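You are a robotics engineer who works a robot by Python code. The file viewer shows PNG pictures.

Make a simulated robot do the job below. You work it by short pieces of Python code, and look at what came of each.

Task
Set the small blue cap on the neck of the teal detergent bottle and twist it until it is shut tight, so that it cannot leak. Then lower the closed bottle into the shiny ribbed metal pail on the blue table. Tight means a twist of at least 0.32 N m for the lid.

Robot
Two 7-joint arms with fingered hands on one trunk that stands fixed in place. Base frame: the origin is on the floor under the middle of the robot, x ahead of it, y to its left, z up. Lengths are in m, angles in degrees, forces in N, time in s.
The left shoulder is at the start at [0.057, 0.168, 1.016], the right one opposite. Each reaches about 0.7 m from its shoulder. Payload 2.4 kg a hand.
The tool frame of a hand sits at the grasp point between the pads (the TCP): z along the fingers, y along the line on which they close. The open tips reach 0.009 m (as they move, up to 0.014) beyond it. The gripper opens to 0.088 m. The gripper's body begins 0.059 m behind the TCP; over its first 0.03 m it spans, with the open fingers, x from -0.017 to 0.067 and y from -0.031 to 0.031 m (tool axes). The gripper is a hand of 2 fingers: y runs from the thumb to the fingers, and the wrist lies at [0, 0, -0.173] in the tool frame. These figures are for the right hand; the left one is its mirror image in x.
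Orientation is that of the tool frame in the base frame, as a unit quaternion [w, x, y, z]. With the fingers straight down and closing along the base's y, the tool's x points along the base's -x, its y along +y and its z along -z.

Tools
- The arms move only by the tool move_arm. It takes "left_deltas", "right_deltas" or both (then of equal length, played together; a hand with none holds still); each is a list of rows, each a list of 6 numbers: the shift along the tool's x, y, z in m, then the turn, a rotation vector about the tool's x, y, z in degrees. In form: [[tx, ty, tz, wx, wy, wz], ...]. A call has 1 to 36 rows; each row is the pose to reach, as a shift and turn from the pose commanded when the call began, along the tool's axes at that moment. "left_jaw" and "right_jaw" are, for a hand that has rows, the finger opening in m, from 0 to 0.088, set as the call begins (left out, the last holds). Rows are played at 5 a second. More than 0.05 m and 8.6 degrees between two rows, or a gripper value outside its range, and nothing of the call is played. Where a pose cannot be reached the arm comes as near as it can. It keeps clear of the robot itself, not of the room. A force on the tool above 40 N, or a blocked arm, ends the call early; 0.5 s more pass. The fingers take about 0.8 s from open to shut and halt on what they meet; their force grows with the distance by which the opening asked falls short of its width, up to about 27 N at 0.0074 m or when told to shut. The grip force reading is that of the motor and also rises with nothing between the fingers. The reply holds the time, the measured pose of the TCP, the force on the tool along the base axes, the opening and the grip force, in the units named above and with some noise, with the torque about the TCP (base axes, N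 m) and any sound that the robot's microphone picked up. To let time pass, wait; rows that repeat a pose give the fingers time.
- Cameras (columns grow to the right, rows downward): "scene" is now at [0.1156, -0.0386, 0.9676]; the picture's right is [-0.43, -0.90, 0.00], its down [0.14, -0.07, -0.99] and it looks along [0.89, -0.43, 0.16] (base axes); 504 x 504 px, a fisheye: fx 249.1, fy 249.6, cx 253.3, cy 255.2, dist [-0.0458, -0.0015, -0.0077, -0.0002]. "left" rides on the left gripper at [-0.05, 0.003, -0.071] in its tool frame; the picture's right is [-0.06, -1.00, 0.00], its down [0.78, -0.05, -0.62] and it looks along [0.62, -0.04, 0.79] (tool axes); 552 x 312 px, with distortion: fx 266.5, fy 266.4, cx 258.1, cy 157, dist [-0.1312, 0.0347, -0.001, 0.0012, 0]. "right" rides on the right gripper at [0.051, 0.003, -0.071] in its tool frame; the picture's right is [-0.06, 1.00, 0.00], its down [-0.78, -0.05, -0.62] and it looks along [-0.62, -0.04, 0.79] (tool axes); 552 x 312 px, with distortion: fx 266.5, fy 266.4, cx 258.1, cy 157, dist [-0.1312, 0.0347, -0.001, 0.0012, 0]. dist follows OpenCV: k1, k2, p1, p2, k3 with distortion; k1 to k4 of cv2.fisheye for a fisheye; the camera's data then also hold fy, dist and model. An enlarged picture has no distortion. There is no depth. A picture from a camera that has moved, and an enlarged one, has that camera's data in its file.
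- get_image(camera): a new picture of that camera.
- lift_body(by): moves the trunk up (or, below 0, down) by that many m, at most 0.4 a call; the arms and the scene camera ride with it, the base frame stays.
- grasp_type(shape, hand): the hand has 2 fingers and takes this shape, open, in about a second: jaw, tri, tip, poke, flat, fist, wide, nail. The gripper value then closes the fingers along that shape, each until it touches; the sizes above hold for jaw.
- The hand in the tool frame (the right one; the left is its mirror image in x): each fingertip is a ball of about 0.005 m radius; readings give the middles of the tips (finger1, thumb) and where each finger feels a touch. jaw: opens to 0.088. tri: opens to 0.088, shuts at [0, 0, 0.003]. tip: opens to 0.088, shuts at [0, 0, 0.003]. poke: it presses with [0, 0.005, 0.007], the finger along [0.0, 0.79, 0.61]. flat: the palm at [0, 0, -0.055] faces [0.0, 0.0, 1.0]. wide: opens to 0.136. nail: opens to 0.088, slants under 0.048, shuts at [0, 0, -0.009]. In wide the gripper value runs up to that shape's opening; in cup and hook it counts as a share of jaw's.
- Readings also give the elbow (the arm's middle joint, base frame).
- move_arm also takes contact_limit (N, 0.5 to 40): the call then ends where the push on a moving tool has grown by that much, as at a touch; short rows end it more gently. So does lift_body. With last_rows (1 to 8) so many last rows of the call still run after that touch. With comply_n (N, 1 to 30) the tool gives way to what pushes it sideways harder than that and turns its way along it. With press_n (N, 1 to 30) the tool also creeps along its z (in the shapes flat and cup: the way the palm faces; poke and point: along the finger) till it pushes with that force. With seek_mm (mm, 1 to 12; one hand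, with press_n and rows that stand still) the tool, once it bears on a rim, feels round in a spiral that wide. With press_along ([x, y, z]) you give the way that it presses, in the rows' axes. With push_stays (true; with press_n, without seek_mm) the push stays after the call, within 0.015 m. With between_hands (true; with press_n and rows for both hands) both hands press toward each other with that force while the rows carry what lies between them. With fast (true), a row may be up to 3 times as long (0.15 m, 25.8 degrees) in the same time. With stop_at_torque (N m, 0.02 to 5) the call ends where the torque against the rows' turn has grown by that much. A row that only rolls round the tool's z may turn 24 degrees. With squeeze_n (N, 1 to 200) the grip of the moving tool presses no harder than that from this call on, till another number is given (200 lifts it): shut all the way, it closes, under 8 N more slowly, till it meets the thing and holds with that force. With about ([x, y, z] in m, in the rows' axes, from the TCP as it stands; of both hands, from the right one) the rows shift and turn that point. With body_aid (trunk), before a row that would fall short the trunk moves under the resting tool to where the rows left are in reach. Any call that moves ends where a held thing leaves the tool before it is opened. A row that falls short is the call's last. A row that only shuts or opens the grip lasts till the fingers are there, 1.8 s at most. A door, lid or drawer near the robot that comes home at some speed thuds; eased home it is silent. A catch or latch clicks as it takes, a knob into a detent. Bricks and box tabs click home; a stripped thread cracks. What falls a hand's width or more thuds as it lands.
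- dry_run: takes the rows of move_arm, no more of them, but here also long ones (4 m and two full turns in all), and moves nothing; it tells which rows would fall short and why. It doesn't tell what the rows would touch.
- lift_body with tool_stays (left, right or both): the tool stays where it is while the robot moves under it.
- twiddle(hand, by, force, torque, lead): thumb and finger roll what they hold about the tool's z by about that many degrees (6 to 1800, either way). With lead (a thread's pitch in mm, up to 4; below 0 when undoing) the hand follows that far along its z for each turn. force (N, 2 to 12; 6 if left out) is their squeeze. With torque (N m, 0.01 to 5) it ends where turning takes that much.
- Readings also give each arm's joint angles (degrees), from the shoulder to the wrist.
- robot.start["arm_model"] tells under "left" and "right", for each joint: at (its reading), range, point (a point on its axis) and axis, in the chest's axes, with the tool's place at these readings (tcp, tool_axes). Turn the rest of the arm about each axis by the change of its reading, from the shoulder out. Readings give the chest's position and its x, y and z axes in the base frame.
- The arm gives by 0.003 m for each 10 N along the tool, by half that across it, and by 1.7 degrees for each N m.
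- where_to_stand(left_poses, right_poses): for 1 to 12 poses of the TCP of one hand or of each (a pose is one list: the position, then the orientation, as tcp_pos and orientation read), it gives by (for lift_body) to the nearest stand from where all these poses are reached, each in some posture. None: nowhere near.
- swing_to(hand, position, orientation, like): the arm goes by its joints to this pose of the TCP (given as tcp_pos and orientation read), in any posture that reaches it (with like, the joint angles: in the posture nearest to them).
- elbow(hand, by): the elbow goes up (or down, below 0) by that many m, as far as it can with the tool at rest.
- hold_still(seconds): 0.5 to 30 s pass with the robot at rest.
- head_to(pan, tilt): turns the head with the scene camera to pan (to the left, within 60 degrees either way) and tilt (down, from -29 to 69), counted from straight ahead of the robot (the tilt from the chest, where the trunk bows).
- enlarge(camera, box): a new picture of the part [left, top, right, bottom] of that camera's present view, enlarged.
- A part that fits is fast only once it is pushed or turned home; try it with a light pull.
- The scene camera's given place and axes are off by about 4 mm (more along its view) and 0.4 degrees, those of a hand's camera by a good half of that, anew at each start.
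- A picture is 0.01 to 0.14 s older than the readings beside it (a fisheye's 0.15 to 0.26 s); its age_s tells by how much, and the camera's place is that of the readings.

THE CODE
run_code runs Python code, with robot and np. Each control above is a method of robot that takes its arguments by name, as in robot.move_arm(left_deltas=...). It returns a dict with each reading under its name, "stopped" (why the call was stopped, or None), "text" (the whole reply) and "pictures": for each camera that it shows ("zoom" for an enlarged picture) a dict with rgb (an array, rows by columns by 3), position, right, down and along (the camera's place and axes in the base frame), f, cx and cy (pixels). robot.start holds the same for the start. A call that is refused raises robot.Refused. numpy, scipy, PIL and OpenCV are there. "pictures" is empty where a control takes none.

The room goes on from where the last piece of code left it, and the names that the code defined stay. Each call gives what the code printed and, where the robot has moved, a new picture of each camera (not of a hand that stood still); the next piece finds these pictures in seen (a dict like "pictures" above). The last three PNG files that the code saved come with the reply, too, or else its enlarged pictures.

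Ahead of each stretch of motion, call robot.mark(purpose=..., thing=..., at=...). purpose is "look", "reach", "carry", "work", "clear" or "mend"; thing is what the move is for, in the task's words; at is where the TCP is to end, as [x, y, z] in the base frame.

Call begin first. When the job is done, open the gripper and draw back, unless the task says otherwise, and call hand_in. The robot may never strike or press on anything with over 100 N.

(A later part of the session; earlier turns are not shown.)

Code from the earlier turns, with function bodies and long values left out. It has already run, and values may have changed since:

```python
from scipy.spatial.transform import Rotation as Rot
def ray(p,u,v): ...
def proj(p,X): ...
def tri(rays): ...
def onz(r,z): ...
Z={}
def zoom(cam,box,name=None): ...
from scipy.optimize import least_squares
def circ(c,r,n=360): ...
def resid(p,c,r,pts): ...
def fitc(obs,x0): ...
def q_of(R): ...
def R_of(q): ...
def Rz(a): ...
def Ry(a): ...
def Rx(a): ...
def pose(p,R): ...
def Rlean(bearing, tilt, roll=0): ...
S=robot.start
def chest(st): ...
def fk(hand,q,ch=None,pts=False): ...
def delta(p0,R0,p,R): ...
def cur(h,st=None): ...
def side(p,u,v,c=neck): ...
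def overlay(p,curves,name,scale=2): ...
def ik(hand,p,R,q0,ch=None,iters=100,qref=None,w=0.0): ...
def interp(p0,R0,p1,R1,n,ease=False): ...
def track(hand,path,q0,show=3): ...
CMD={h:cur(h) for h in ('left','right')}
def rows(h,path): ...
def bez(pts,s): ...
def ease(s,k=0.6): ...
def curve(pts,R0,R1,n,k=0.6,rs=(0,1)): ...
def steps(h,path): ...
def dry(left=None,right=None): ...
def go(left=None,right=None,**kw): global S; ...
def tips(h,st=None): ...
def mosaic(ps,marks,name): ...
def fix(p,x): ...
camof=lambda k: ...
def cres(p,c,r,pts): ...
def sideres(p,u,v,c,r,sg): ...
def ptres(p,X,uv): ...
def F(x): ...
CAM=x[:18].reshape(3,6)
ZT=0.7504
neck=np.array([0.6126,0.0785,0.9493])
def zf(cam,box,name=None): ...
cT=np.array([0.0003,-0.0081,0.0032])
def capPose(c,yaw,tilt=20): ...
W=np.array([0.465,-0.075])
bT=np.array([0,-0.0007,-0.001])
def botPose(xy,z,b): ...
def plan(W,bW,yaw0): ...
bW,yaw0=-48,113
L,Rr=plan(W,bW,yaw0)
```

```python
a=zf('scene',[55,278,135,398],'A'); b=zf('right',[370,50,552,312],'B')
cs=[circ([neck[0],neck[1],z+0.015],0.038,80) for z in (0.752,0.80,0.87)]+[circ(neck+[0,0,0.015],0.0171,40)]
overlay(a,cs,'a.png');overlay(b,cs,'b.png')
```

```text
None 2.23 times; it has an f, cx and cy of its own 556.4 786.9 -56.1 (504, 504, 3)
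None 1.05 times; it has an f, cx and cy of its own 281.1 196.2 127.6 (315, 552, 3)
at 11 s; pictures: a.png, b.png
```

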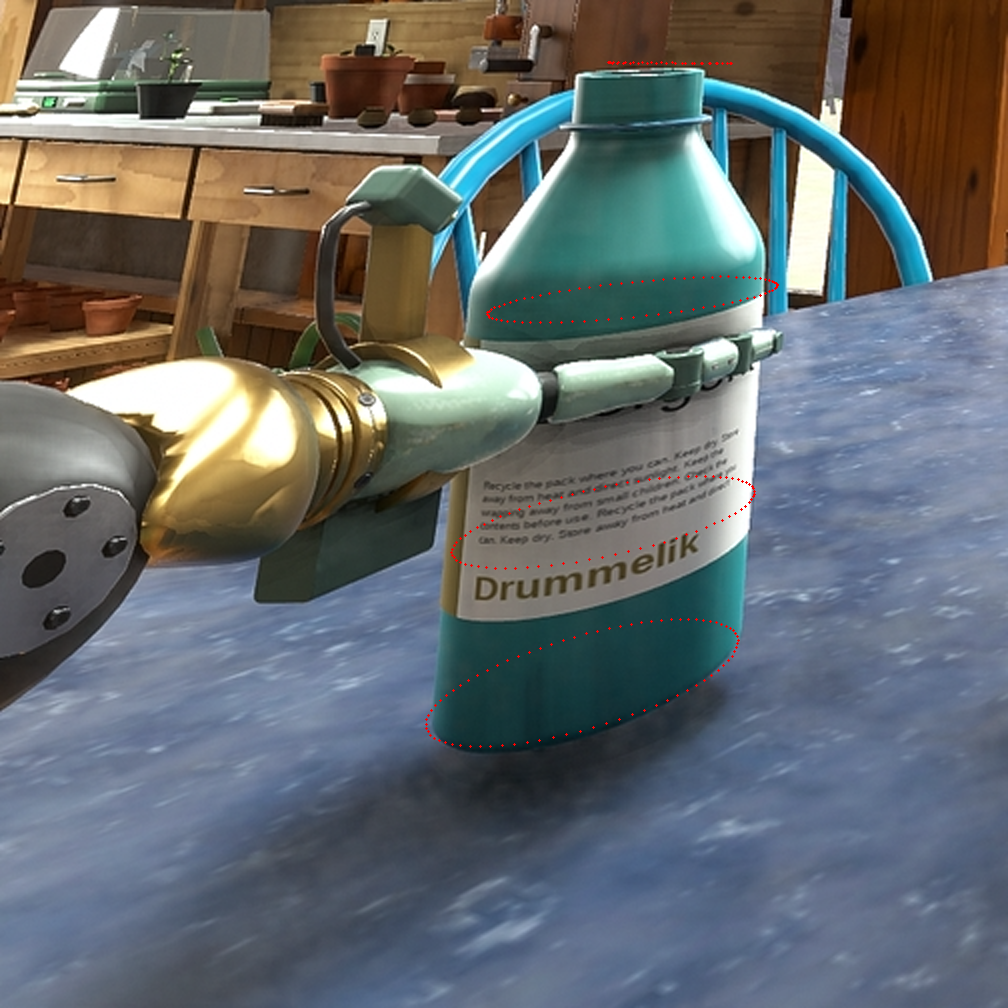

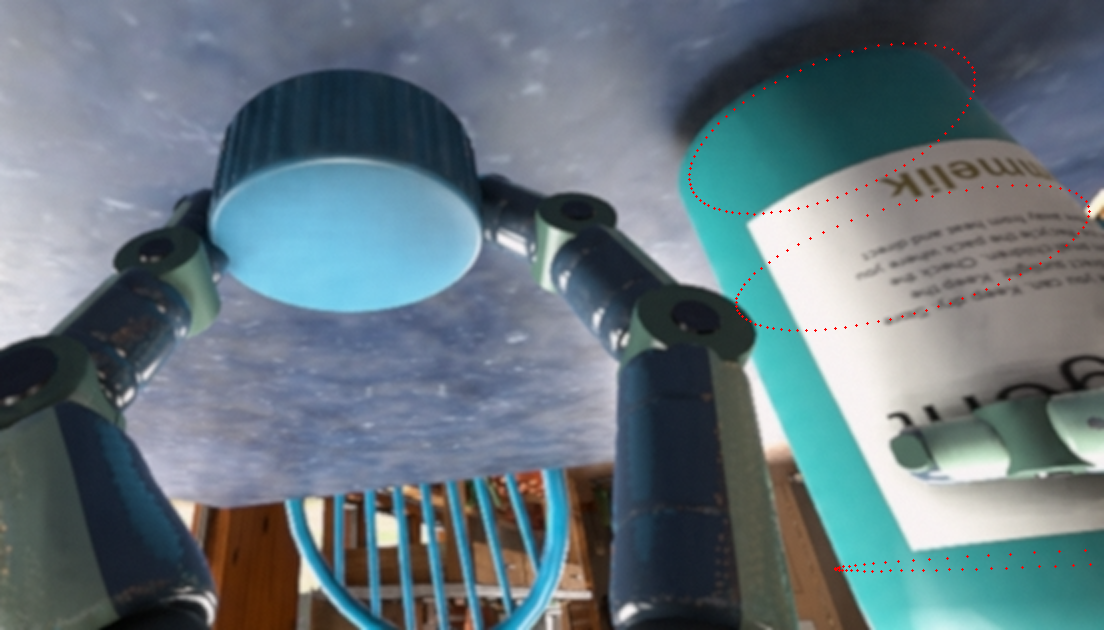

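```python
def circ3(c,ax,r,n=361):
    ax=np.array(ax)/np.linalg.norm(ax); u=np.cross(ax,[0,1,0.01]);u/=np.linalg.norm(u);v=np.cross(ax,u)
    t=np.linspace(0,2*np.pi,n); return np.array(c)+r*(np.outer(np.cos(t),u)+np.outer(np.sin(t),v))
def cres3(p,c,ax,r,pts):
    out=[]
    P=proj(p,circ3(c,ax,r)); a=P[:-1];d=P[1:]-a; cc=P.mean(0)
    for q in np.array(pts,float):
        t=np.clip(((q-a)*d).sum(1)/(d*d).sum(1),0,1); N=a+d*t[:,None]; D=np.linalg.norm(N-q,axis=1); i=D.argmin()
        nrm=np.array([d[i,1],-d[i,0]]);nrm/=np.linalg.norm(nrm)
        if nrm@(N[i]-cc)<0: nrm=-nrm
        out.append((q-N[i])@nrm/p['f']*((np.array(c)-p['position'])@p['along']))
    return np.array(out)
def linedist(p,uv,b,ax):
    o,d=ray(p,*uv); n=np.cross(d,ax); n/=np.linalg.norm(n); return abs((b-o)@n)
HB=0.199; RB=0.0379; RN=0.0171
def fitbottle(sil,rim,b0,extra=None):
    def F(x):
        b=x[:3]; ax=np.array([x[3],x[4],1.]);ax/=np.linalg.norm(ax)
        out=[[linedist(p,uv,b,ax)-r for p,uv,r in sil]]
        for p,pts in rim: out.append(cres3(p,b+ax*HB,ax,RN,pts))
        if extra: out.append(extra(b,ax))
        return np.concatenate(out)
    s=least_squares(F,[*b0,0,0],x_scale=[.001,.001,.001,.01,.01],jac='3-point'); x=s.x
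    ax=np.array([x[3],x[4],1.]);ax/=np.linalg.norm(ax); print('res mm',np.round(s.fun*1000,1)); return x[:3],ax
l=fix(seen['left'],CAM[2]); A=Z['A'];B=Z['B']
sil=[(A,(218,350),RB),(A,(225,265),RB),(A,(233,160),RB),(A,(371,315),RB),(A,(376,240),RB),(A,(381,140),RB),(B,(341,100),RB),(B,(374,183),RB),(B,(425,295),RB),(B,(490,50),RB),(l,(108,95),RB),(l,(125,160),RB),(l,(433,110),RB),(l,(383,215),RB)]
b,ax=fitbottle(sil,[(A,[(289,37),(352,35),(320,34)])],[0.612,0.078,0.765])
PL,RL=cur('left'); print(b,ax,'in tool: base',RL.T@(b-PL),'axis',RL.T@ax,'tilt',np.degrees(np.arccos(ax[2])))
cs=[circ3(b+ax*h,ax,RB,80) for h in (0.002,0.05,0.12)]+[circ3(b+ax*HB,ax,RN,40)]
overlay(A,cs,'a.png');overlay(B,cs,'b.png');overlay(l,cs+[circ3(b+ax*0.112,ax,RB,120)],'c.png')
```

```text
res mm [ 0.4  0.7  1.4 -0.3 -0.3 -1.2  0.1  2.4  2.   0.8 -1.4 -0.4  0.   1.8
  0.7  0.1  0.3]
[0.6172 0.0775 0.7627] [-0.0514  0.0312  0.9982] in tool: base [0.1072 0.     0.0026] axis [-0.9982  0.0022 -0.0603] tilt 3.4486604234183953
at 11 s; pictures: a.png, b.png, c.png
```

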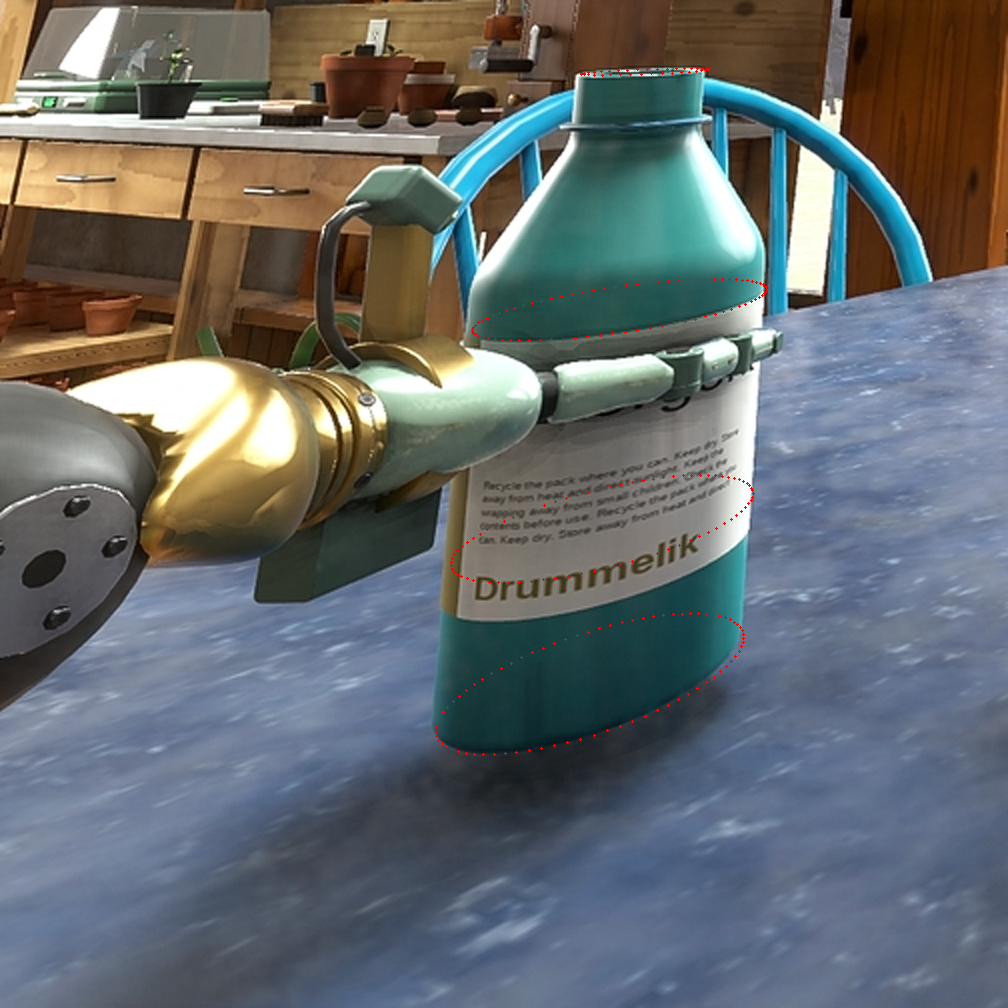

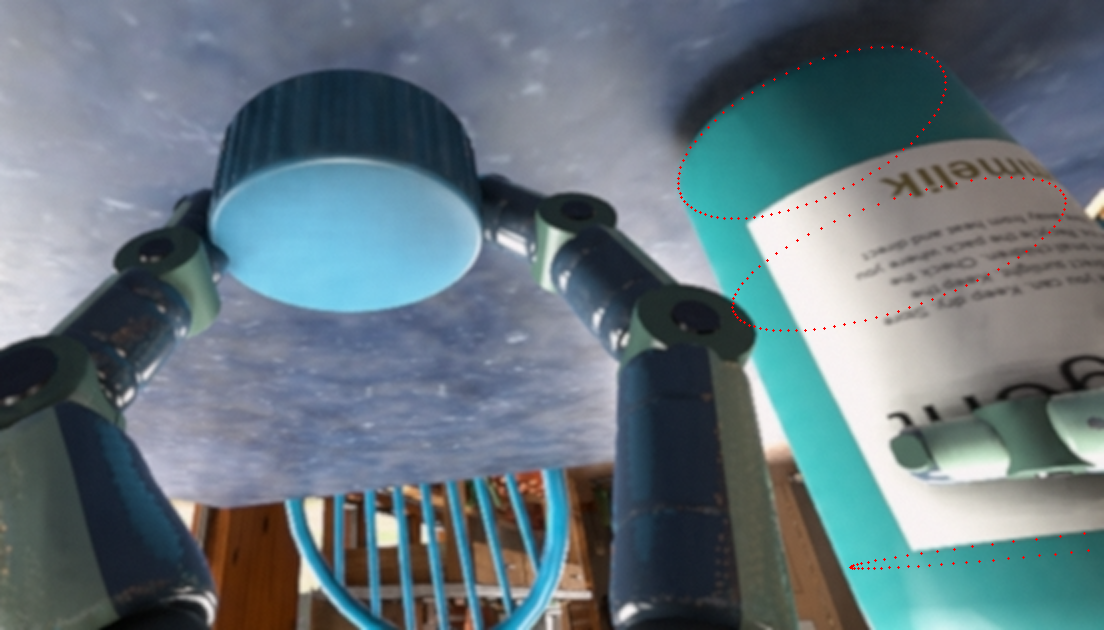

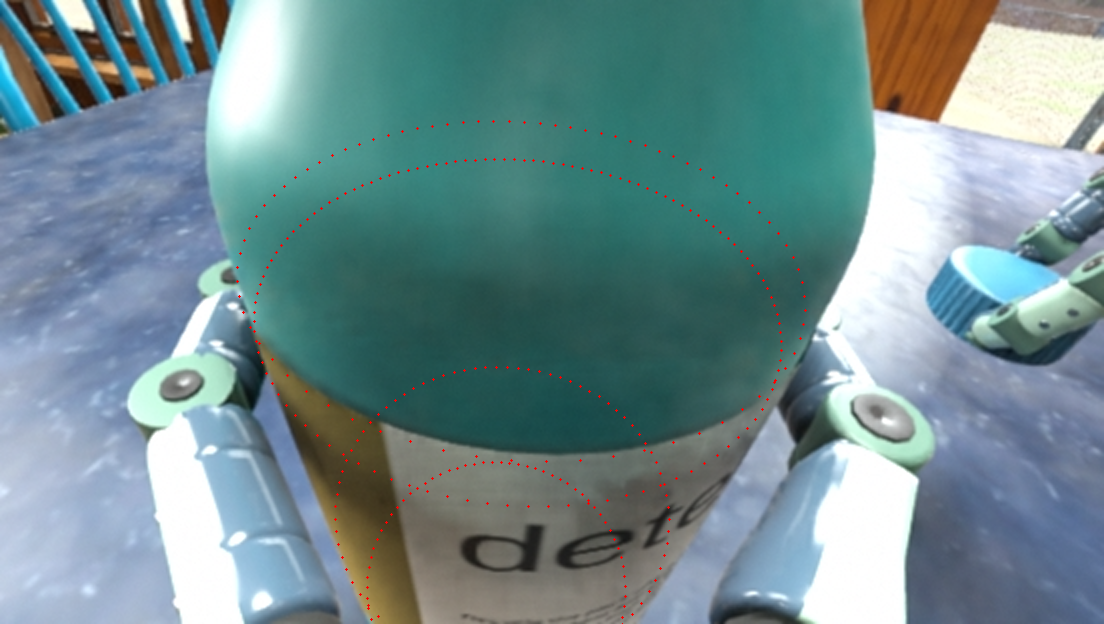

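```python
B0=CMD['left'][0].copy(); C0=CMD['right'][0]+CMD['right'][1]@cT
y00=np.degrees(np.arctan2(CMD['right'][1][1,2],CMD['right'][1][0,2])); print(y00)
RW=Rlean(bW,90); fw=RW[:,2]
Tend=np.array([*W,0.856])+0.005*fw     # TCP when the bottle stands flat at W
Tt=Tend-0.0065*fw+[0,0,0.004]          # TCP at first touch of the near bottom edge
L=curve([B0,B0+[-0.05,-0.05,0.0],Tt+[0.015,0.015,0.012],Tt+[0,0,0.004]],CMD['left'][1],RW,15,k=0.9)
L+=[(Tt+[0,0,0.0015],RW),(Tt+[0,0,-0.0005],RW),(Tt*0.5+Tend*0.5-[0,0,0.0008],RW),(Tend,RW)]
n=len(L); Rr=[]
for i in range(1,n+1):
    s=i/n; sr=ease(s,0.3)*0.5+0.5*(1-(1-s)**2)
    c=bez([C0,C0+[-0.03,-0.04,0.13],[0.50,-0.135,1.035],[W[0],W[1],1.0],[W[0],W[1],0.976]],sr)
    Rr.append(capPose(c,y00+(yaw0-y00)*ease(min(1,s/0.9),0.4)))
for l,rr in zip(L,Rr): print(l[0],rr[0],np.linalg.norm(l[0][:2]-rr[0][:2]).round(3),'gap',round(rr[0][2]-0.012-(l[0][2]+0.093),3))
r=dry(L,Rr)
if 'fall short' not in r['text']:
    robot.mark(purpose='carry',thing='small blue cap over the neck of the teal detergent bottle',at=[float(x) for x in Rr[-1][0]])
    r=go(L,Rr)
```

```text
20.983353584822822
[0.6137 0.0745 0.8687] [ 0.5844 -0.0803  0.8781] 0.158 gap -0.096
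[0.6075 0.0684 0.8687] [ 0.5727 -0.0895  0.9085] 0.162 gap -0.065
[0.5981 0.059  0.8688] [ 0.56   -0.0966  0.9344] 0.16 gap -0.039
[0.5856 0.0466 0.8689] [ 0.5468 -0.1017  0.9558] 0.153 gap -0.018
[0.5705 0.0316 0.8691] [ 0.5336 -0.1047  0.9728] 0.141 gap -0.001
[0.5536 0.0148 0.8693] [ 0.521  -0.1058  0.9856] 0.125 gap 0.011
[ 0.5359 -0.0027  0.8693] [ 0.5091 -0.1052  0.9946] 0.106 gap 0.02
[ 0.5185 -0.0199  0.8692] [ 0.4984 -0.1033  1.0004] 0.086 gap 0.026
[ 0.5027 -0.0355  0.8689] [ 0.489  -0.1004  1.0033] 0.066 gap 0.029
[ 0.4894 -0.0487  0.8683] [ 0.4809 -0.0969  1.0039] 0.049 gap 0.031
[ 0.479  -0.059   0.8674] [ 0.4742 -0.0932  1.0028] 0.035 gap 0.03
[ 0.4718 -0.0662  0.8663] [ 0.4689 -0.0896  1.0005] 0.024 gap 0.029
[ 0.4673 -0.0706  0.8653] [ 0.4649 -0.0864  0.9973] 0.016 gap 0.027
[ 0.4649 -0.073   0.8644] [ 0.462  -0.0837  0.9938] 0.011 gap 0.024
[ 0.464  -0.0739  0.864 ] [ 0.46   -0.0817  0.9902] 0.009 gap 0.021
[ 0.464  -0.0739  0.8615] [ 0.4589 -0.0803  0.9868] 0.008 gap 0.02
[ 0.464  -0.0739  0.8595] [ 0.4583 -0.0796  0.9837] 0.008 gap 0.019
[ 0.4662 -0.0763  0.8572] [ 0.458  -0.0791  0.9812] 0.009 gap 0.019
[ 0.4683 -0.0787  0.856 ] [ 0.4579 -0.0789  0.9791] 0.01 gap 0.018
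L steps (np.float64(0.0249), np.float64(2.22))
R steps (np.float64(0.0378), np.float64(6.45))
every row is in reach
left fingertips at the last pose, as now bent (base frame): [[0.497, -0.056, 0.857], [0.439, -0.108, 0.857]]
right fingertips at the last pose, as now bent (base frame): [[0.444, -0.081, 0.975], [0.484, -0.064, 0.976]]
clock: 15.5
left_tcp_pos: [0.466, -0.0783, 0.8565]
left_orientation: [0.647, 0.286, 0.646, -0.287]
left_wrist_force: [0.2, -0.7, -2.7]
left_torque: [-0.01, 0.0, 0.0]
left_gripper_width: 0.069
left_finger_force: 14.7
left_shape: jaw
left_fingertips: [[0.0001, 0.0383, 0.0039], [-0.0003, -0.0392, 0.0041]]
left_touch: [[0.0003, 0.0361, 0.0013], [0.0001, -0.037, -0.0008]]
left_joint angles: [28.6, 11.8, -37.3, 108.2, -147.9, 25.9, -97.6]
left_elbow: [0.1723, 0.2066, 0.7721]
right_tcp_pos: [0.457, -0.0764, 0.9795]
right_orientation: [-0.097, 0.822, -0.543, -0.144]
right_wrist_force: [-0.5, 0.1, 0.0]
right_torque: [0.0, -0.01, -0.01]
right_gripper_width: 0.0307
right_finger_force: 15.1
right_shape: jaw
right_fingertips: [[-0.0001, 0.013, 0.0036], [-0.0002, -0.0297, 0.0029]]
right_touch: [[0.0002, 0.0108, 0.0037], [-0.0004, -0.0281, 0.0023]]
right_joint angles: [120.3, 32.4, -97.7, 78.2, 125.1, -89.4, -156.2]
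right_elbow: [0.2844, -0.2889, 1.1007]
left joints allow a turn about the tool's z of: [100.0, -80.0]
right joints allow a turn about the tool's z of: [350.0, -20.0]
trunk travel left (down, up): [-0.247, 0.602]
chest position: [0.0416, -0.0011, 1.0186]
chest axes: [[0.9883, 0.0001, -0.1527], [0.0, 1.0, 0.0005], [0.1527, -0.0005, 0.9883]]
head pan, tilt: [-25.7, -9.4]
at 16 s; pictures: scene, right, left
```

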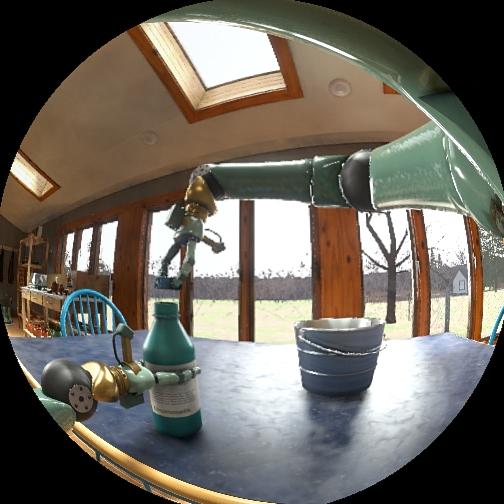

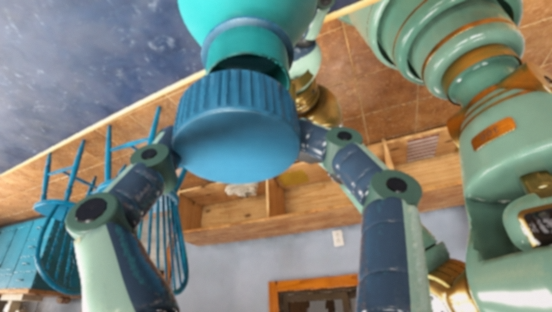

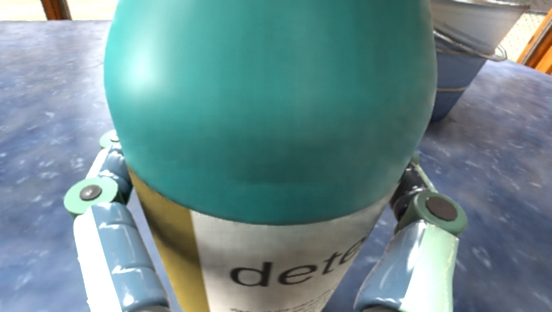

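```python
a=zf('scene',[120,265,230,445],'A'); b=zf('scene',[143,268,193,322],'B'); c=zf('right',[90,0,400,190],'C')
```

```text
None 1.71 times; it has an f, cx and cy of its own 425.9 455.1 -17.0 (504, 504, 3)
None 7.55 times; it has an f, cx and cy of its own 1880.2 950.1 -78.9 (504, 504, 3)
None 1.52 times; it has an f, cx and cy of its own 404.1 300.1 261.2 (315, 552, 3)
at 16 s; pictures: 120_zoom.png, 121_zoom.png, 122_zoom.png
```

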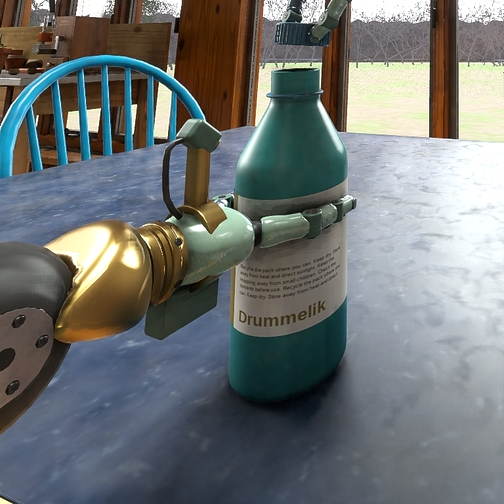

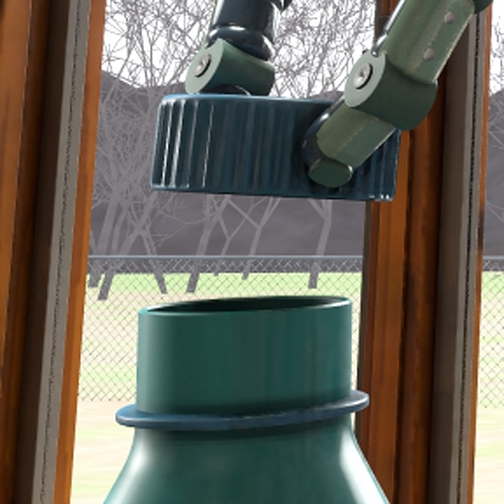

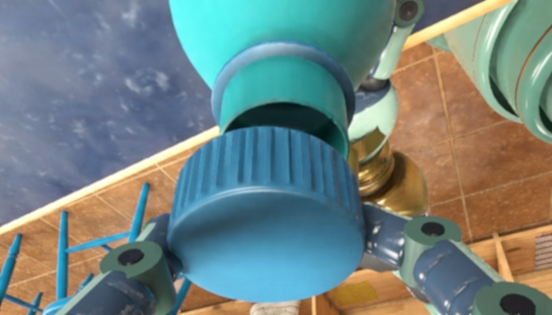

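```python
A,B,C=Z['A'],Z['B'],Z['C']; l=fix(seen['left'],CAM[2])
sil=[(A,(229,372),RB),(A,(230,335),RB),(A,(235,185),RB),(A,(347,340),RB),(A,(347,260),RB),(A,(348,170),RB),(B,(139,340),RN),(B,(139,395),RN),(B,(353,330),RN),(B,(353,380),RN),(l,(108,95),RB),(l,(125,160),RB),(l,(433,110),RB),(l,(383,215),RB),(C,(221,110),RN),(C,(347,125),RN)]
b,ax=fitbottle(sil,[(B,[(139,311),(353,301),(250,296),(250,311)]),(C,[(283,101),(240,112),(330,118)])],[0.465,-0.075,0.752])
PL,RL=cur('left'); print(b,ax,'neck',b+ax*HB,'in tool: base',RL.T@(b-PL),'axis',RL.T@ax,'tilt',np.degrees(np.arccos(ax[2])))
RC=0.0196;HC=0.0155
def fitcap(sil,top,bot,c0):
    def F(x):
        c=x[:3]; ax=np.array([x[3],x[4],1.]);ax/=np.linalg.norm(ax)
        out=[[linedist(p,uv,c,ax)-RC for p,uv in sil]]
        for p,pts in top: out.append(cres3(p,c+ax*HC/2,ax,RC-0.0003,pts))
        for p,pts in bot: out.append(cres3(p,c-ax*HC/2,ax,RC,pts))
        return np.concatenate(out)
    s=least_squares(F,[*c0,0,0],x_scale=[.001,.001,.001,.01,.01],jac='3-point'); x=s.x
    ax=np.array([x[3],x[4],1.]);ax/=np.linalg.norm(ax); print('res mm',np.round(s.fun*1000,1)); return x[:3],ax
c,cax=fitcap([(B,(156,120)),(B,(152,175)),(B,(399,140)),(B,(396,190)),(C,(172,200)),(C,(360,190))],[(B,[(175,95),(290,96)]),(C,[(168,235),(365,240),(265,188),(268,302),(200,282),(335,283),(205,201),(325,203)])],[(B,[(165,191),(270,198),(380,200)]),(C,[(268,126),(215,137),(320,139)])],[0.465,-0.075,0.976])
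PR,RR=cur('right'); print(c,cax,'in tool',RR.T@(c-PR),RR.T@cax,'tilt',np.degrees(np.arccos(cax[2])))
cs=[circ3(b+ax*h,ax,RB,80) for h in (0.002,0.05,0.12)]+[circ3(b+ax*HB,ax,RN,60),circ3(b+ax*(HB-0.0168),ax,0.0205,60),circ3(c+cax*HC/2,cax,RC,60),circ3(c-cax*HC/2,cax,RC,60)]
overlay(A,cs,'a.png');overlay(B,cs,'b.png');overlay(C,cs,'c.png')
```

```text
res mm [-0.1  0.1  0.3 -0.  -0.2  0.4 -0.3 -0.5  0.2  0.3 -0.3  0.6 -0.4  0.6
  0.1 -0.3  0.3  0.5  0.3  0.5 -0.3 -0.3 -0.7]
[ 0.4638 -0.0797  0.7517] [-0.009   0.0394  0.9992] neck [ 0.462  -0.0718  0.9506] in tool: base [ 0.1048 -0.0025 -0.0007] axis [-0.9993  0.0191 -0.0334] tilt 2.318897512451083
res mm [ 0.5  0.4  0.8  0.8  0.6  0.2  0.2 -0.   0.3  0.4  0.1  0.3 -0.2 -0.6
 -0.4 -0.3 -0.1  0.3  0.6 -0.2 -0.3 -0.2]
[ 0.4663 -0.0759  0.977 ] [ 0.0141 -0.0203  0.9997] in tool [ 0.0038 -0.0087  0.0013] [-0.319  -0.0081 -0.9477] tilt 1.4178928380001632
at 16 s; pictures: a.png, b.png, c.png
```

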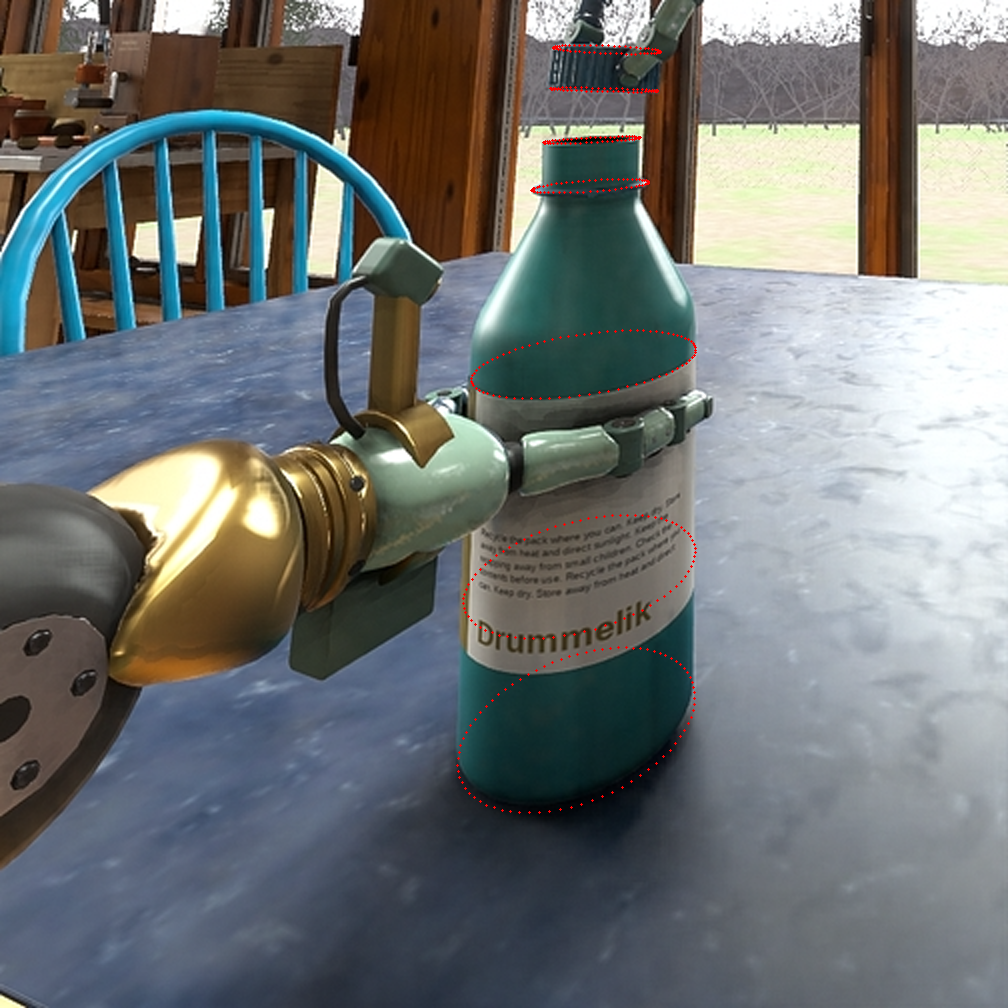

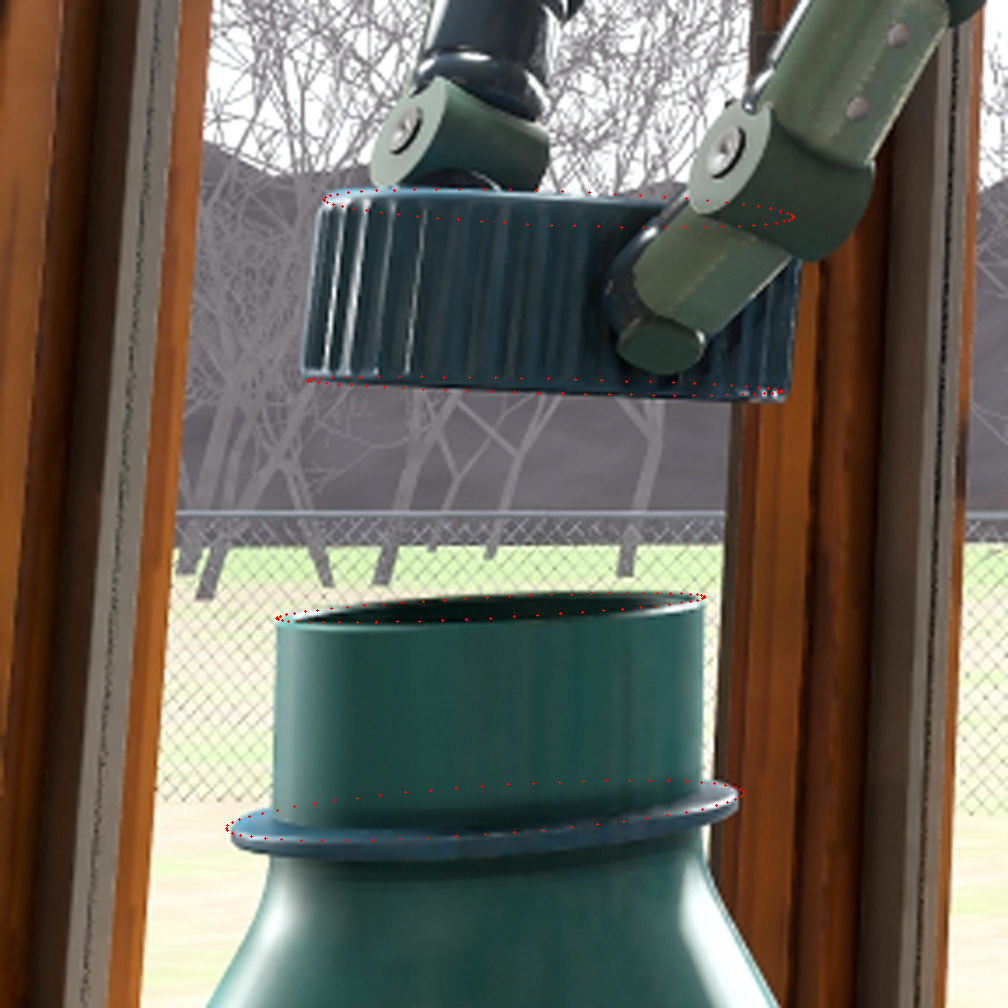

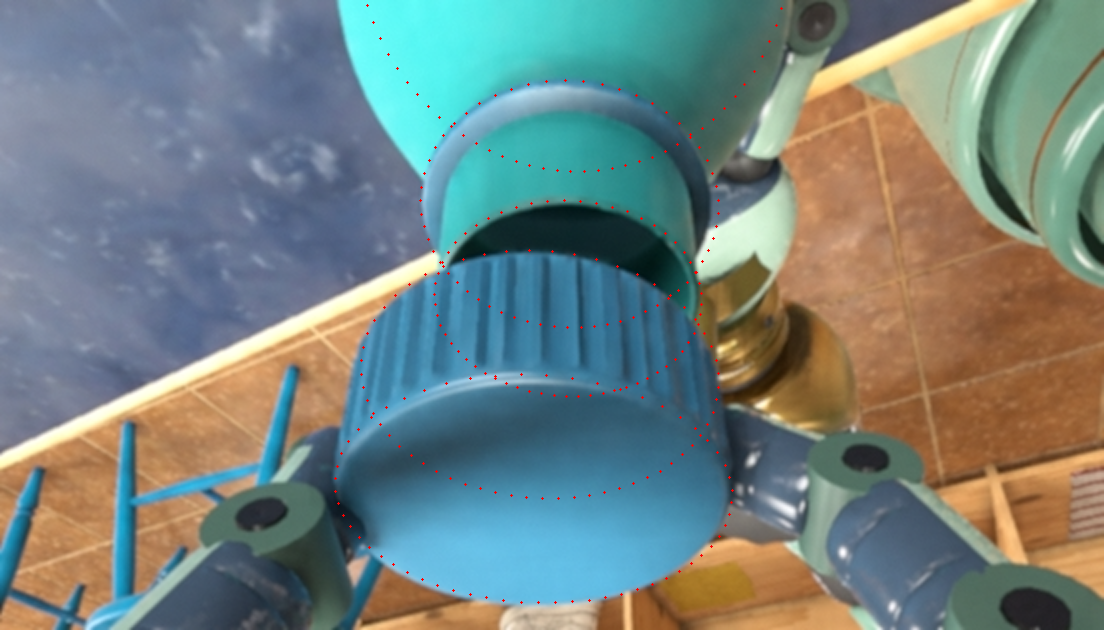

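```python
def rot_to(a,b):
    a=np.array(a,float)/np.linalg.norm(a);b=np.array(b,float)/np.linalg.norm(b);v=np.cross(a,b);s=np.linalg.norm(v)
    return Rot.from_rotvec(v/s*np.arctan2(s,a@b)).as_matrix()
axb=np.array([-0.013,0.041,1.]); Q=rot_to(axb,[0,0,1])
edge=np.array([*(b[:2]+RB*axb[:2]/np.linalg.norm(axb[:2])),ZT])
pl,Rl=CMD['left']; pl2=edge+Q@(pl-edge)-[0,0,0.002]; Rl2=Q@Rl
neck_pred=edge+Q@(b+ax*HB-edge); print(pl2-pl,neck_pred)
cax_=np.array([0.014,-0.034,1.]); Qc=rot_to(cax_,[0,0,1])
pr,Rr_=CMD['right']; ctar=neck_pred+[0,0,0.005+HC/2]
pr2=ctar+Qc@(pr-c); Rr2=Qc@Rr_; print(pr2-pr)
robot.mark(purpose='carry',thing='small blue cap onto the neck of the teal detergent bottle',at=[float(x) for x in pr2])
r=go(interp(pl,Rl,pl2,Rl2,4,True),interp(pr,Rr_,pr2,Rr2,4,True),squeeze_n=20)
a=zf('scene',[120,265,230,445],'A'); b_=zf('scene',[145,277,191,323],'B'); c_=zf('right',[130,25,350,195],'C')
```

```text
[ 0.0014 -0.0043 -0.0037] [ 0.4646 -0.08    0.9491]
[-0.0018 -0.0041 -0.0152]
clock: 16.7
left_tcp_pos: [0.4676, -0.0826, 0.8551]
left_orientation: [0.636, 0.298, 0.656, -0.277]
left_wrist_force: [0.9, 0.1, 1.5]
left_torque: [-0.05, 0.0, 0.0]
left_gripper_width: 0.0675
left_finger_force: 20.4
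left_shape: jaw
left_fingertips: [[0.0001, 0.0383, 0.0039], [0.0, -0.0392, 0.0032]]
left_touch: [[-0.0003, 0.0366, 0.0016], [-0.0003, -0.0365, -0.0023]]
left_joint angles: [29.3, 10.8, -37.3, 108.0, -149.4, 28.9, -97.4]
left_elbow: [0.1718, 0.2017, 0.7717]
right_tcp_pos: [0.4546, -0.0816, 0.9642]
right_orientation: [-0.085, 0.824, -0.545, -0.13]
right_wrist_force: [0.0, 1.0, 0.0]
right_torque: [-0.03, -0.01, -0.01]
right_gripper_width: 0.03
right_finger_force: 20.0
right_shape: jaw
right_fingertips: [[-0.0001, 0.013, 0.0036], [-0.0002, -0.0297, 0.0029]]
right_touch: [[-0.0015, 0.012, 0.0034], [-0.0001, -0.0278, 0.0023]]
right_joint angles: [119.3, 33.1, -98.5, 80.9, 122.6, -88.1, -155.3]
right_elbow: [0.2856, -0.2942, 1.096]
left joints allow a turn about the tool's z of: [100.0, -70.0]
right joints allow a turn about the tool's z of: [350.0, -20.0]
trunk travel left (down, up): [-0.247, 0.602]
chest position: [0.0413, -0.0011, 1.0187]
chest axes: [[0.9883, 0.0001, -0.1524], [-0.0001, 1.0, 0.0005], [0.1524, -0.0005, 0.9883]]
head pan, tilt: [-25.7, -9.4]
None 1.71 times; it has an f, cx and cy of its own 425.9 455.1 -17.0 (504, 504, 3)
None 7.55 times; it has an f, cx and cy of its own 1880.2 949.0 -117.2 (504, 504, 3)
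None 1.75 times; it has an f, cx and cy of its own 465.9 311.3 245.5 (315, 552, 3)
at 17 s; pictures: scene, right, left, 124_zoom.png, 125_zoom.png, 126_zoom.png
```

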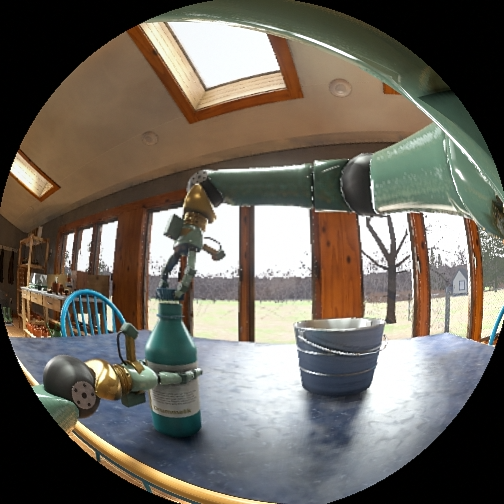

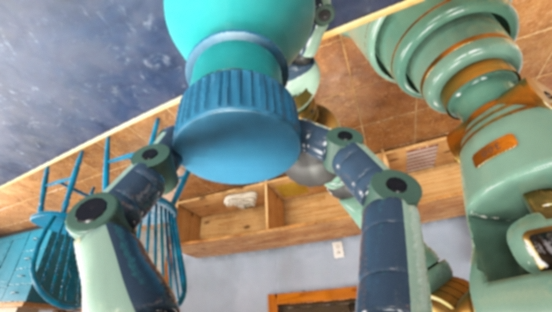

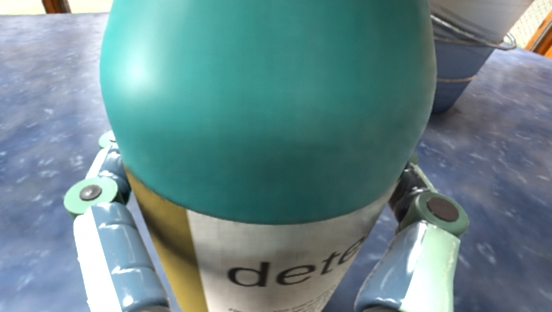

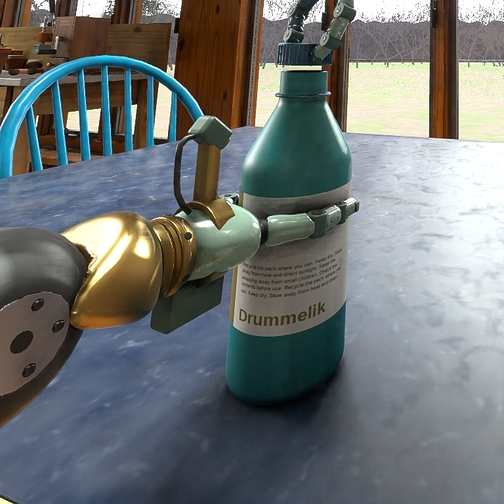

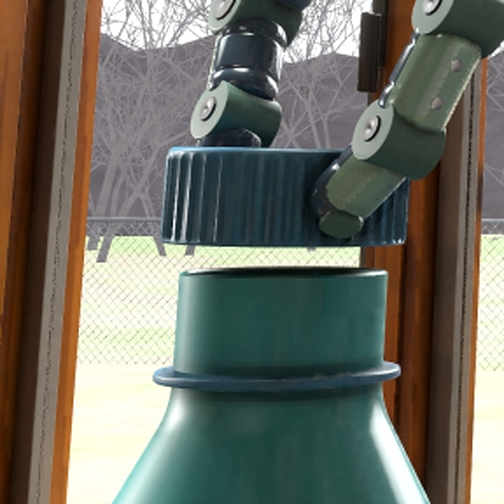

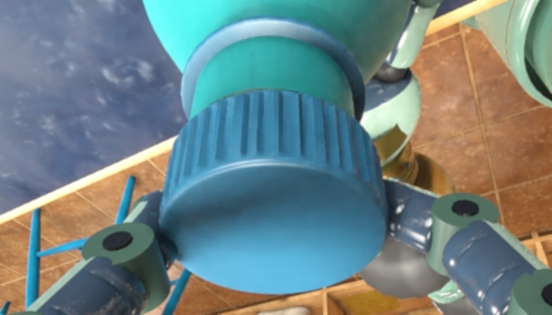

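```python
A,B,C=Z['A'],Z['B'],Z['C']; l=fix(seen['left'],CAM[2])
sil=[(A,(226,372),RB),(A,(229,335),RB),(A,(241,185),RB),(A,(345,340),RB),(A,(348,260),RB),(A,(352,175),RB),(B,(177,295),RN),(B,(174,355),RN),(B,(387,295),RN),(B,(384,355),RN),(C,(192,100),RN),(C,(352,100),RN),(B,(153,377),0.0205),(B,(401,370),0.0205),(C,(180,90),0.0205),(C,(364,100),0.0205)]
def ex(b,ax): return np.concatenate([cres3(C,b+ax*(HB-0.0168),ax,0.0205,[(272,17),(215,33),(325,33)]),cres3(C,b+ax*(HB-0.016),ax,RN,[(272,36)])])
b,ax=fitbottle(sil,[(B,[(178,273),(388,272),(283,267),(283,278)])],[0.465,-0.08,0.751],ex)
print(b,ax,'neck',b+ax*HB,'tilt',np.degrees(np.arccos(ax[2])))
RC=0.0201;HC=0.016
c,cax=fitcap([(B,(165,175)),(B,(161,235)),(B,(409,190)),(B,(407,235)),(C,(165,185)),(C,(383,180))],[(B,[(185,148),(300,149)]),(C,[(160,220),(388,222),(275,158),(275,293),(200,274),(350,273),(205,175),(345,177)])],[(B,[(175,244),(280,246),(395,244)]),(C,[(275,89),(215,103),(335,105)])],[0.465,-0.08,0.962])
PR,RR=CMD['right']; print(c,cax,'in tool',RR.T@(c-PR),RR.T@cax,'tilt',np.degrees(np.arccos(cax[2])))
print('cap bottom - neck top',c-cax*HC/2-(b+ax*HB))
cs=[circ3(b+ax*HB,ax,RN,60),circ3(b+ax*(HB-0.0168),ax,0.0205,60),circ3(c+cax*HC/2,cax,RC,60),circ3(c-cax*HC/2,cax,RC,60)]
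overlay(B,cs,'b.png');overlay(C,cs,'c.png')
```

```text
res mm [ 0.4  0.3 -0.1  0.1  0.2  0.8 -0.3 -0.4  0.6  0.5  0.4 -0.4 -0.8  0.1
 -0.4 -1.3  0.2  0.8 -0.1  0.7 -0.7 -0.7 -0.9 -0.5]
[ 0.4652 -0.0782  0.7505] [ 0.0034 -0.0007  1.    ] neck [ 0.4659 -0.0783  0.9495] tilt 0.19920737415272058
res mm [ 0.1  0.1  0.1  0.2 -0.  -0.2  0.6  0.4 -0.1  0.   0.6 -0.5 -0.7 -1.3
 -0.4  0.1  0.3 -0.3  0.2 -0.2 -0.5 -0.5]
[ 0.4649 -0.0785  0.9615] [ 0.0052 -0.007   1.    ] in tool [ 0.0001 -0.0098  0.0025] [-0.2992 -0.0016 -0.9542] tilt 0.5001639929735688
cap bottom - neck top [-0.001  -0.0002  0.004 ]
at 17 s; pictures: b.png, c.png
```

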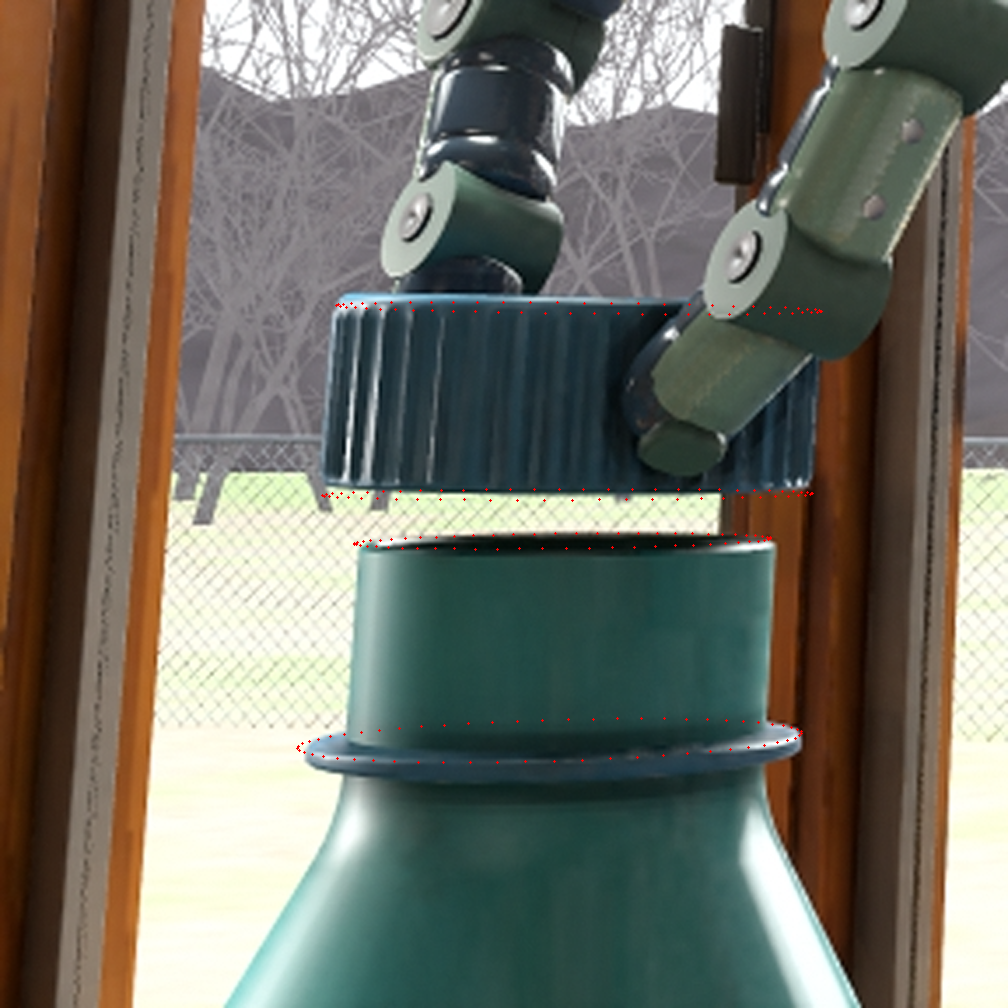

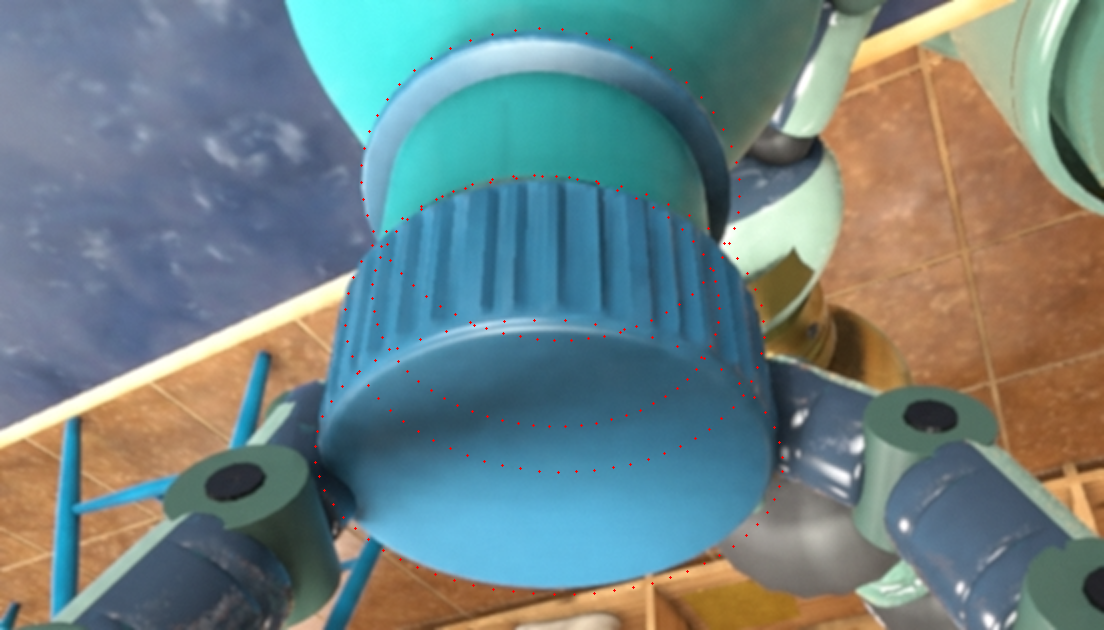

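```python
pr,Rr_=CMD['right']; z_hover=pr[2]; z_hover_meas=S['right_tcp_pos'][2]; hoverCMD=(pr.copy(),Rr_.copy()); hoverS=S
path=[(pr+np.array([0.0008,0.0002,-dz]),Rr_) for dz in np.arange(0.002,0.0181,0.002)]
robot.mark(purpose='carry',thing='small blue cap onto the neck of the teal detergent bottle',at=[float(x) for x in path[-1][0]])
r=go(right=path,contact_limit=3)
b_=zf('scene',[145,277,191,323],'B'); c_=zf('right',[130,25,350,195],'C')
```

```text
clock: 19.0
left_tcp_pos: [0.4673, -0.0825, 0.8553]
left_orientation: [0.636, 0.298, 0.656, -0.276]
left_wrist_force: [-0.7, -0.4, 1.7]
left_torque: [-0.03, 0.05, 0.02]
left_gripper_width: 0.0674
left_finger_force: 20.0
left_shape: jaw
left_fingertips: [[0.0001, 0.0383, 0.0039], [0.0, -0.0392, 0.0032]]
left_touch: [[-0.0001, 0.0374, 0.0026], [-0.0004, -0.0369, -0.0015]]
left_joint angles: [29.3, 10.8, -37.3, 108.2, -149.5, 29.1, -97.3]
left_elbow: [0.1718, 0.2017, 0.7717]
right_tcp_pos: [0.4546, -0.0802, 0.9506]
right_orientation: [-0.085, 0.824, -0.545, -0.13]
right_wrist_force: [0.2, -0.1, 0.3]
right_torque: [-0.02, 0.03, 0.0]
right_gripper_width: 0.0306
right_finger_force: 19.7
right_shape: jaw
right_fingertips: [[0.0001, 0.0131, 0.0029], [-0.0002, -0.0297, 0.0029]]
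right_touch: [[0.0003, 0.0112, 0.0025], [0.0011, -0.028, 0.0024]]
right_joint angles: [117.7, 33.7, -98.6, 82.2, 121.3, -86.7, -155.1]
right_elbow: [0.2851, -0.2935, 1.0909]
right joints allow a turn about the tool's z of: [350.0, -20.0]
trunk travel left (down, up): [-0.248, 0.602]
chest position: [0.0413, -0.0011, 1.0186]
chest axes: [[0.9883, 0.0001, -0.1524], [0.0, 1.0, 0.0005], [0.1524, -0.0005, 0.9883]]
head pan, tilt: [-25.7, -9.4]
stopped in row 9 (right hand): the force on the tool changed by as much as was asked; the commanded pose now lies on the row's line, as far along as the tool got
None 7.55 times; it has an f, cx and cy of its own 1880.2 949.0 -117.2 (504, 504, 3)
None 1.75 times; it has an f, cx and cy of its own 465.9 311.3 245.5 (315, 552, 3)
at 19 s; pictures: scene, right, 129_zoom.png, 130_zoom.png
```

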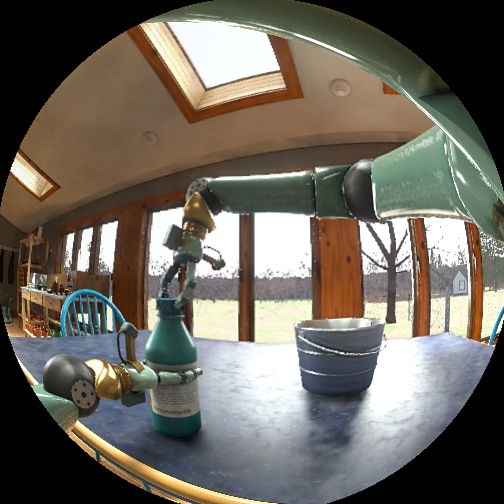

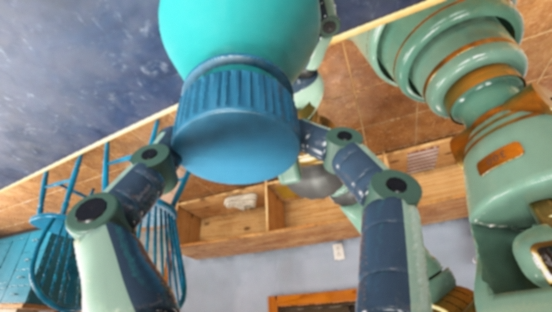

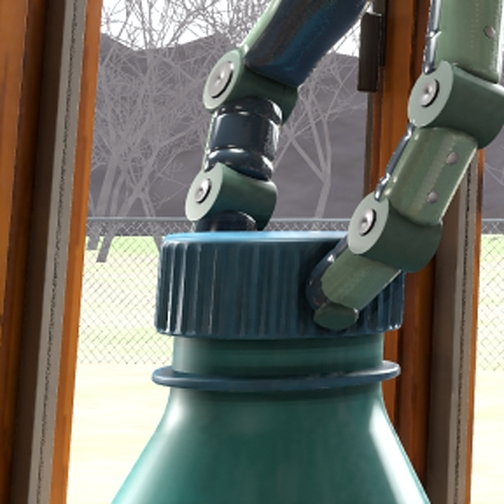

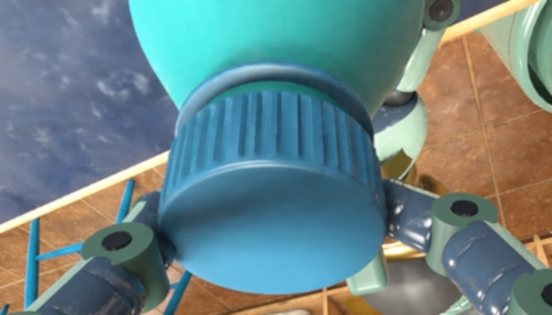

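```python
dz=hoverS['right_tcp_pos'][2]-S['right_tcp_pos'][2]
CMD['right']=(hoverCMD[0]+[0.0008,0.0002,-dz],hoverCMD[1]); CMD['left']=(pl2,Rl2)
cT=np.array([0.0002,-0.0086,0.003])
def turnrows(angs,down=0.0):
    R=CMD['right'][1]; a=R.T@np.array([0,0,-1.]); out=[]
    for t in angs:
        Rr=Rot.from_rotvec(a*np.radians(t)).as_matrix()
        out.append([float(x) for x in cT-Rr@cT+a*down*t/360]+[float(x) for x in a*t])
    return out,a
angs=list(np.arange(1,37)*8.5)
rws,a=turnrows(angs); print(a)
print(robot.dry_run(right_deltas=rws)['text'])
```

```text
[ 0.3073 -0.0004  0.9516]
every row is in reach
right fingertips at the last pose, as now bent (base frame): [[0.458, -0.097, 0.947], [0.468, -0.056, 0.947]]
at 19 s; pictures: scene
```

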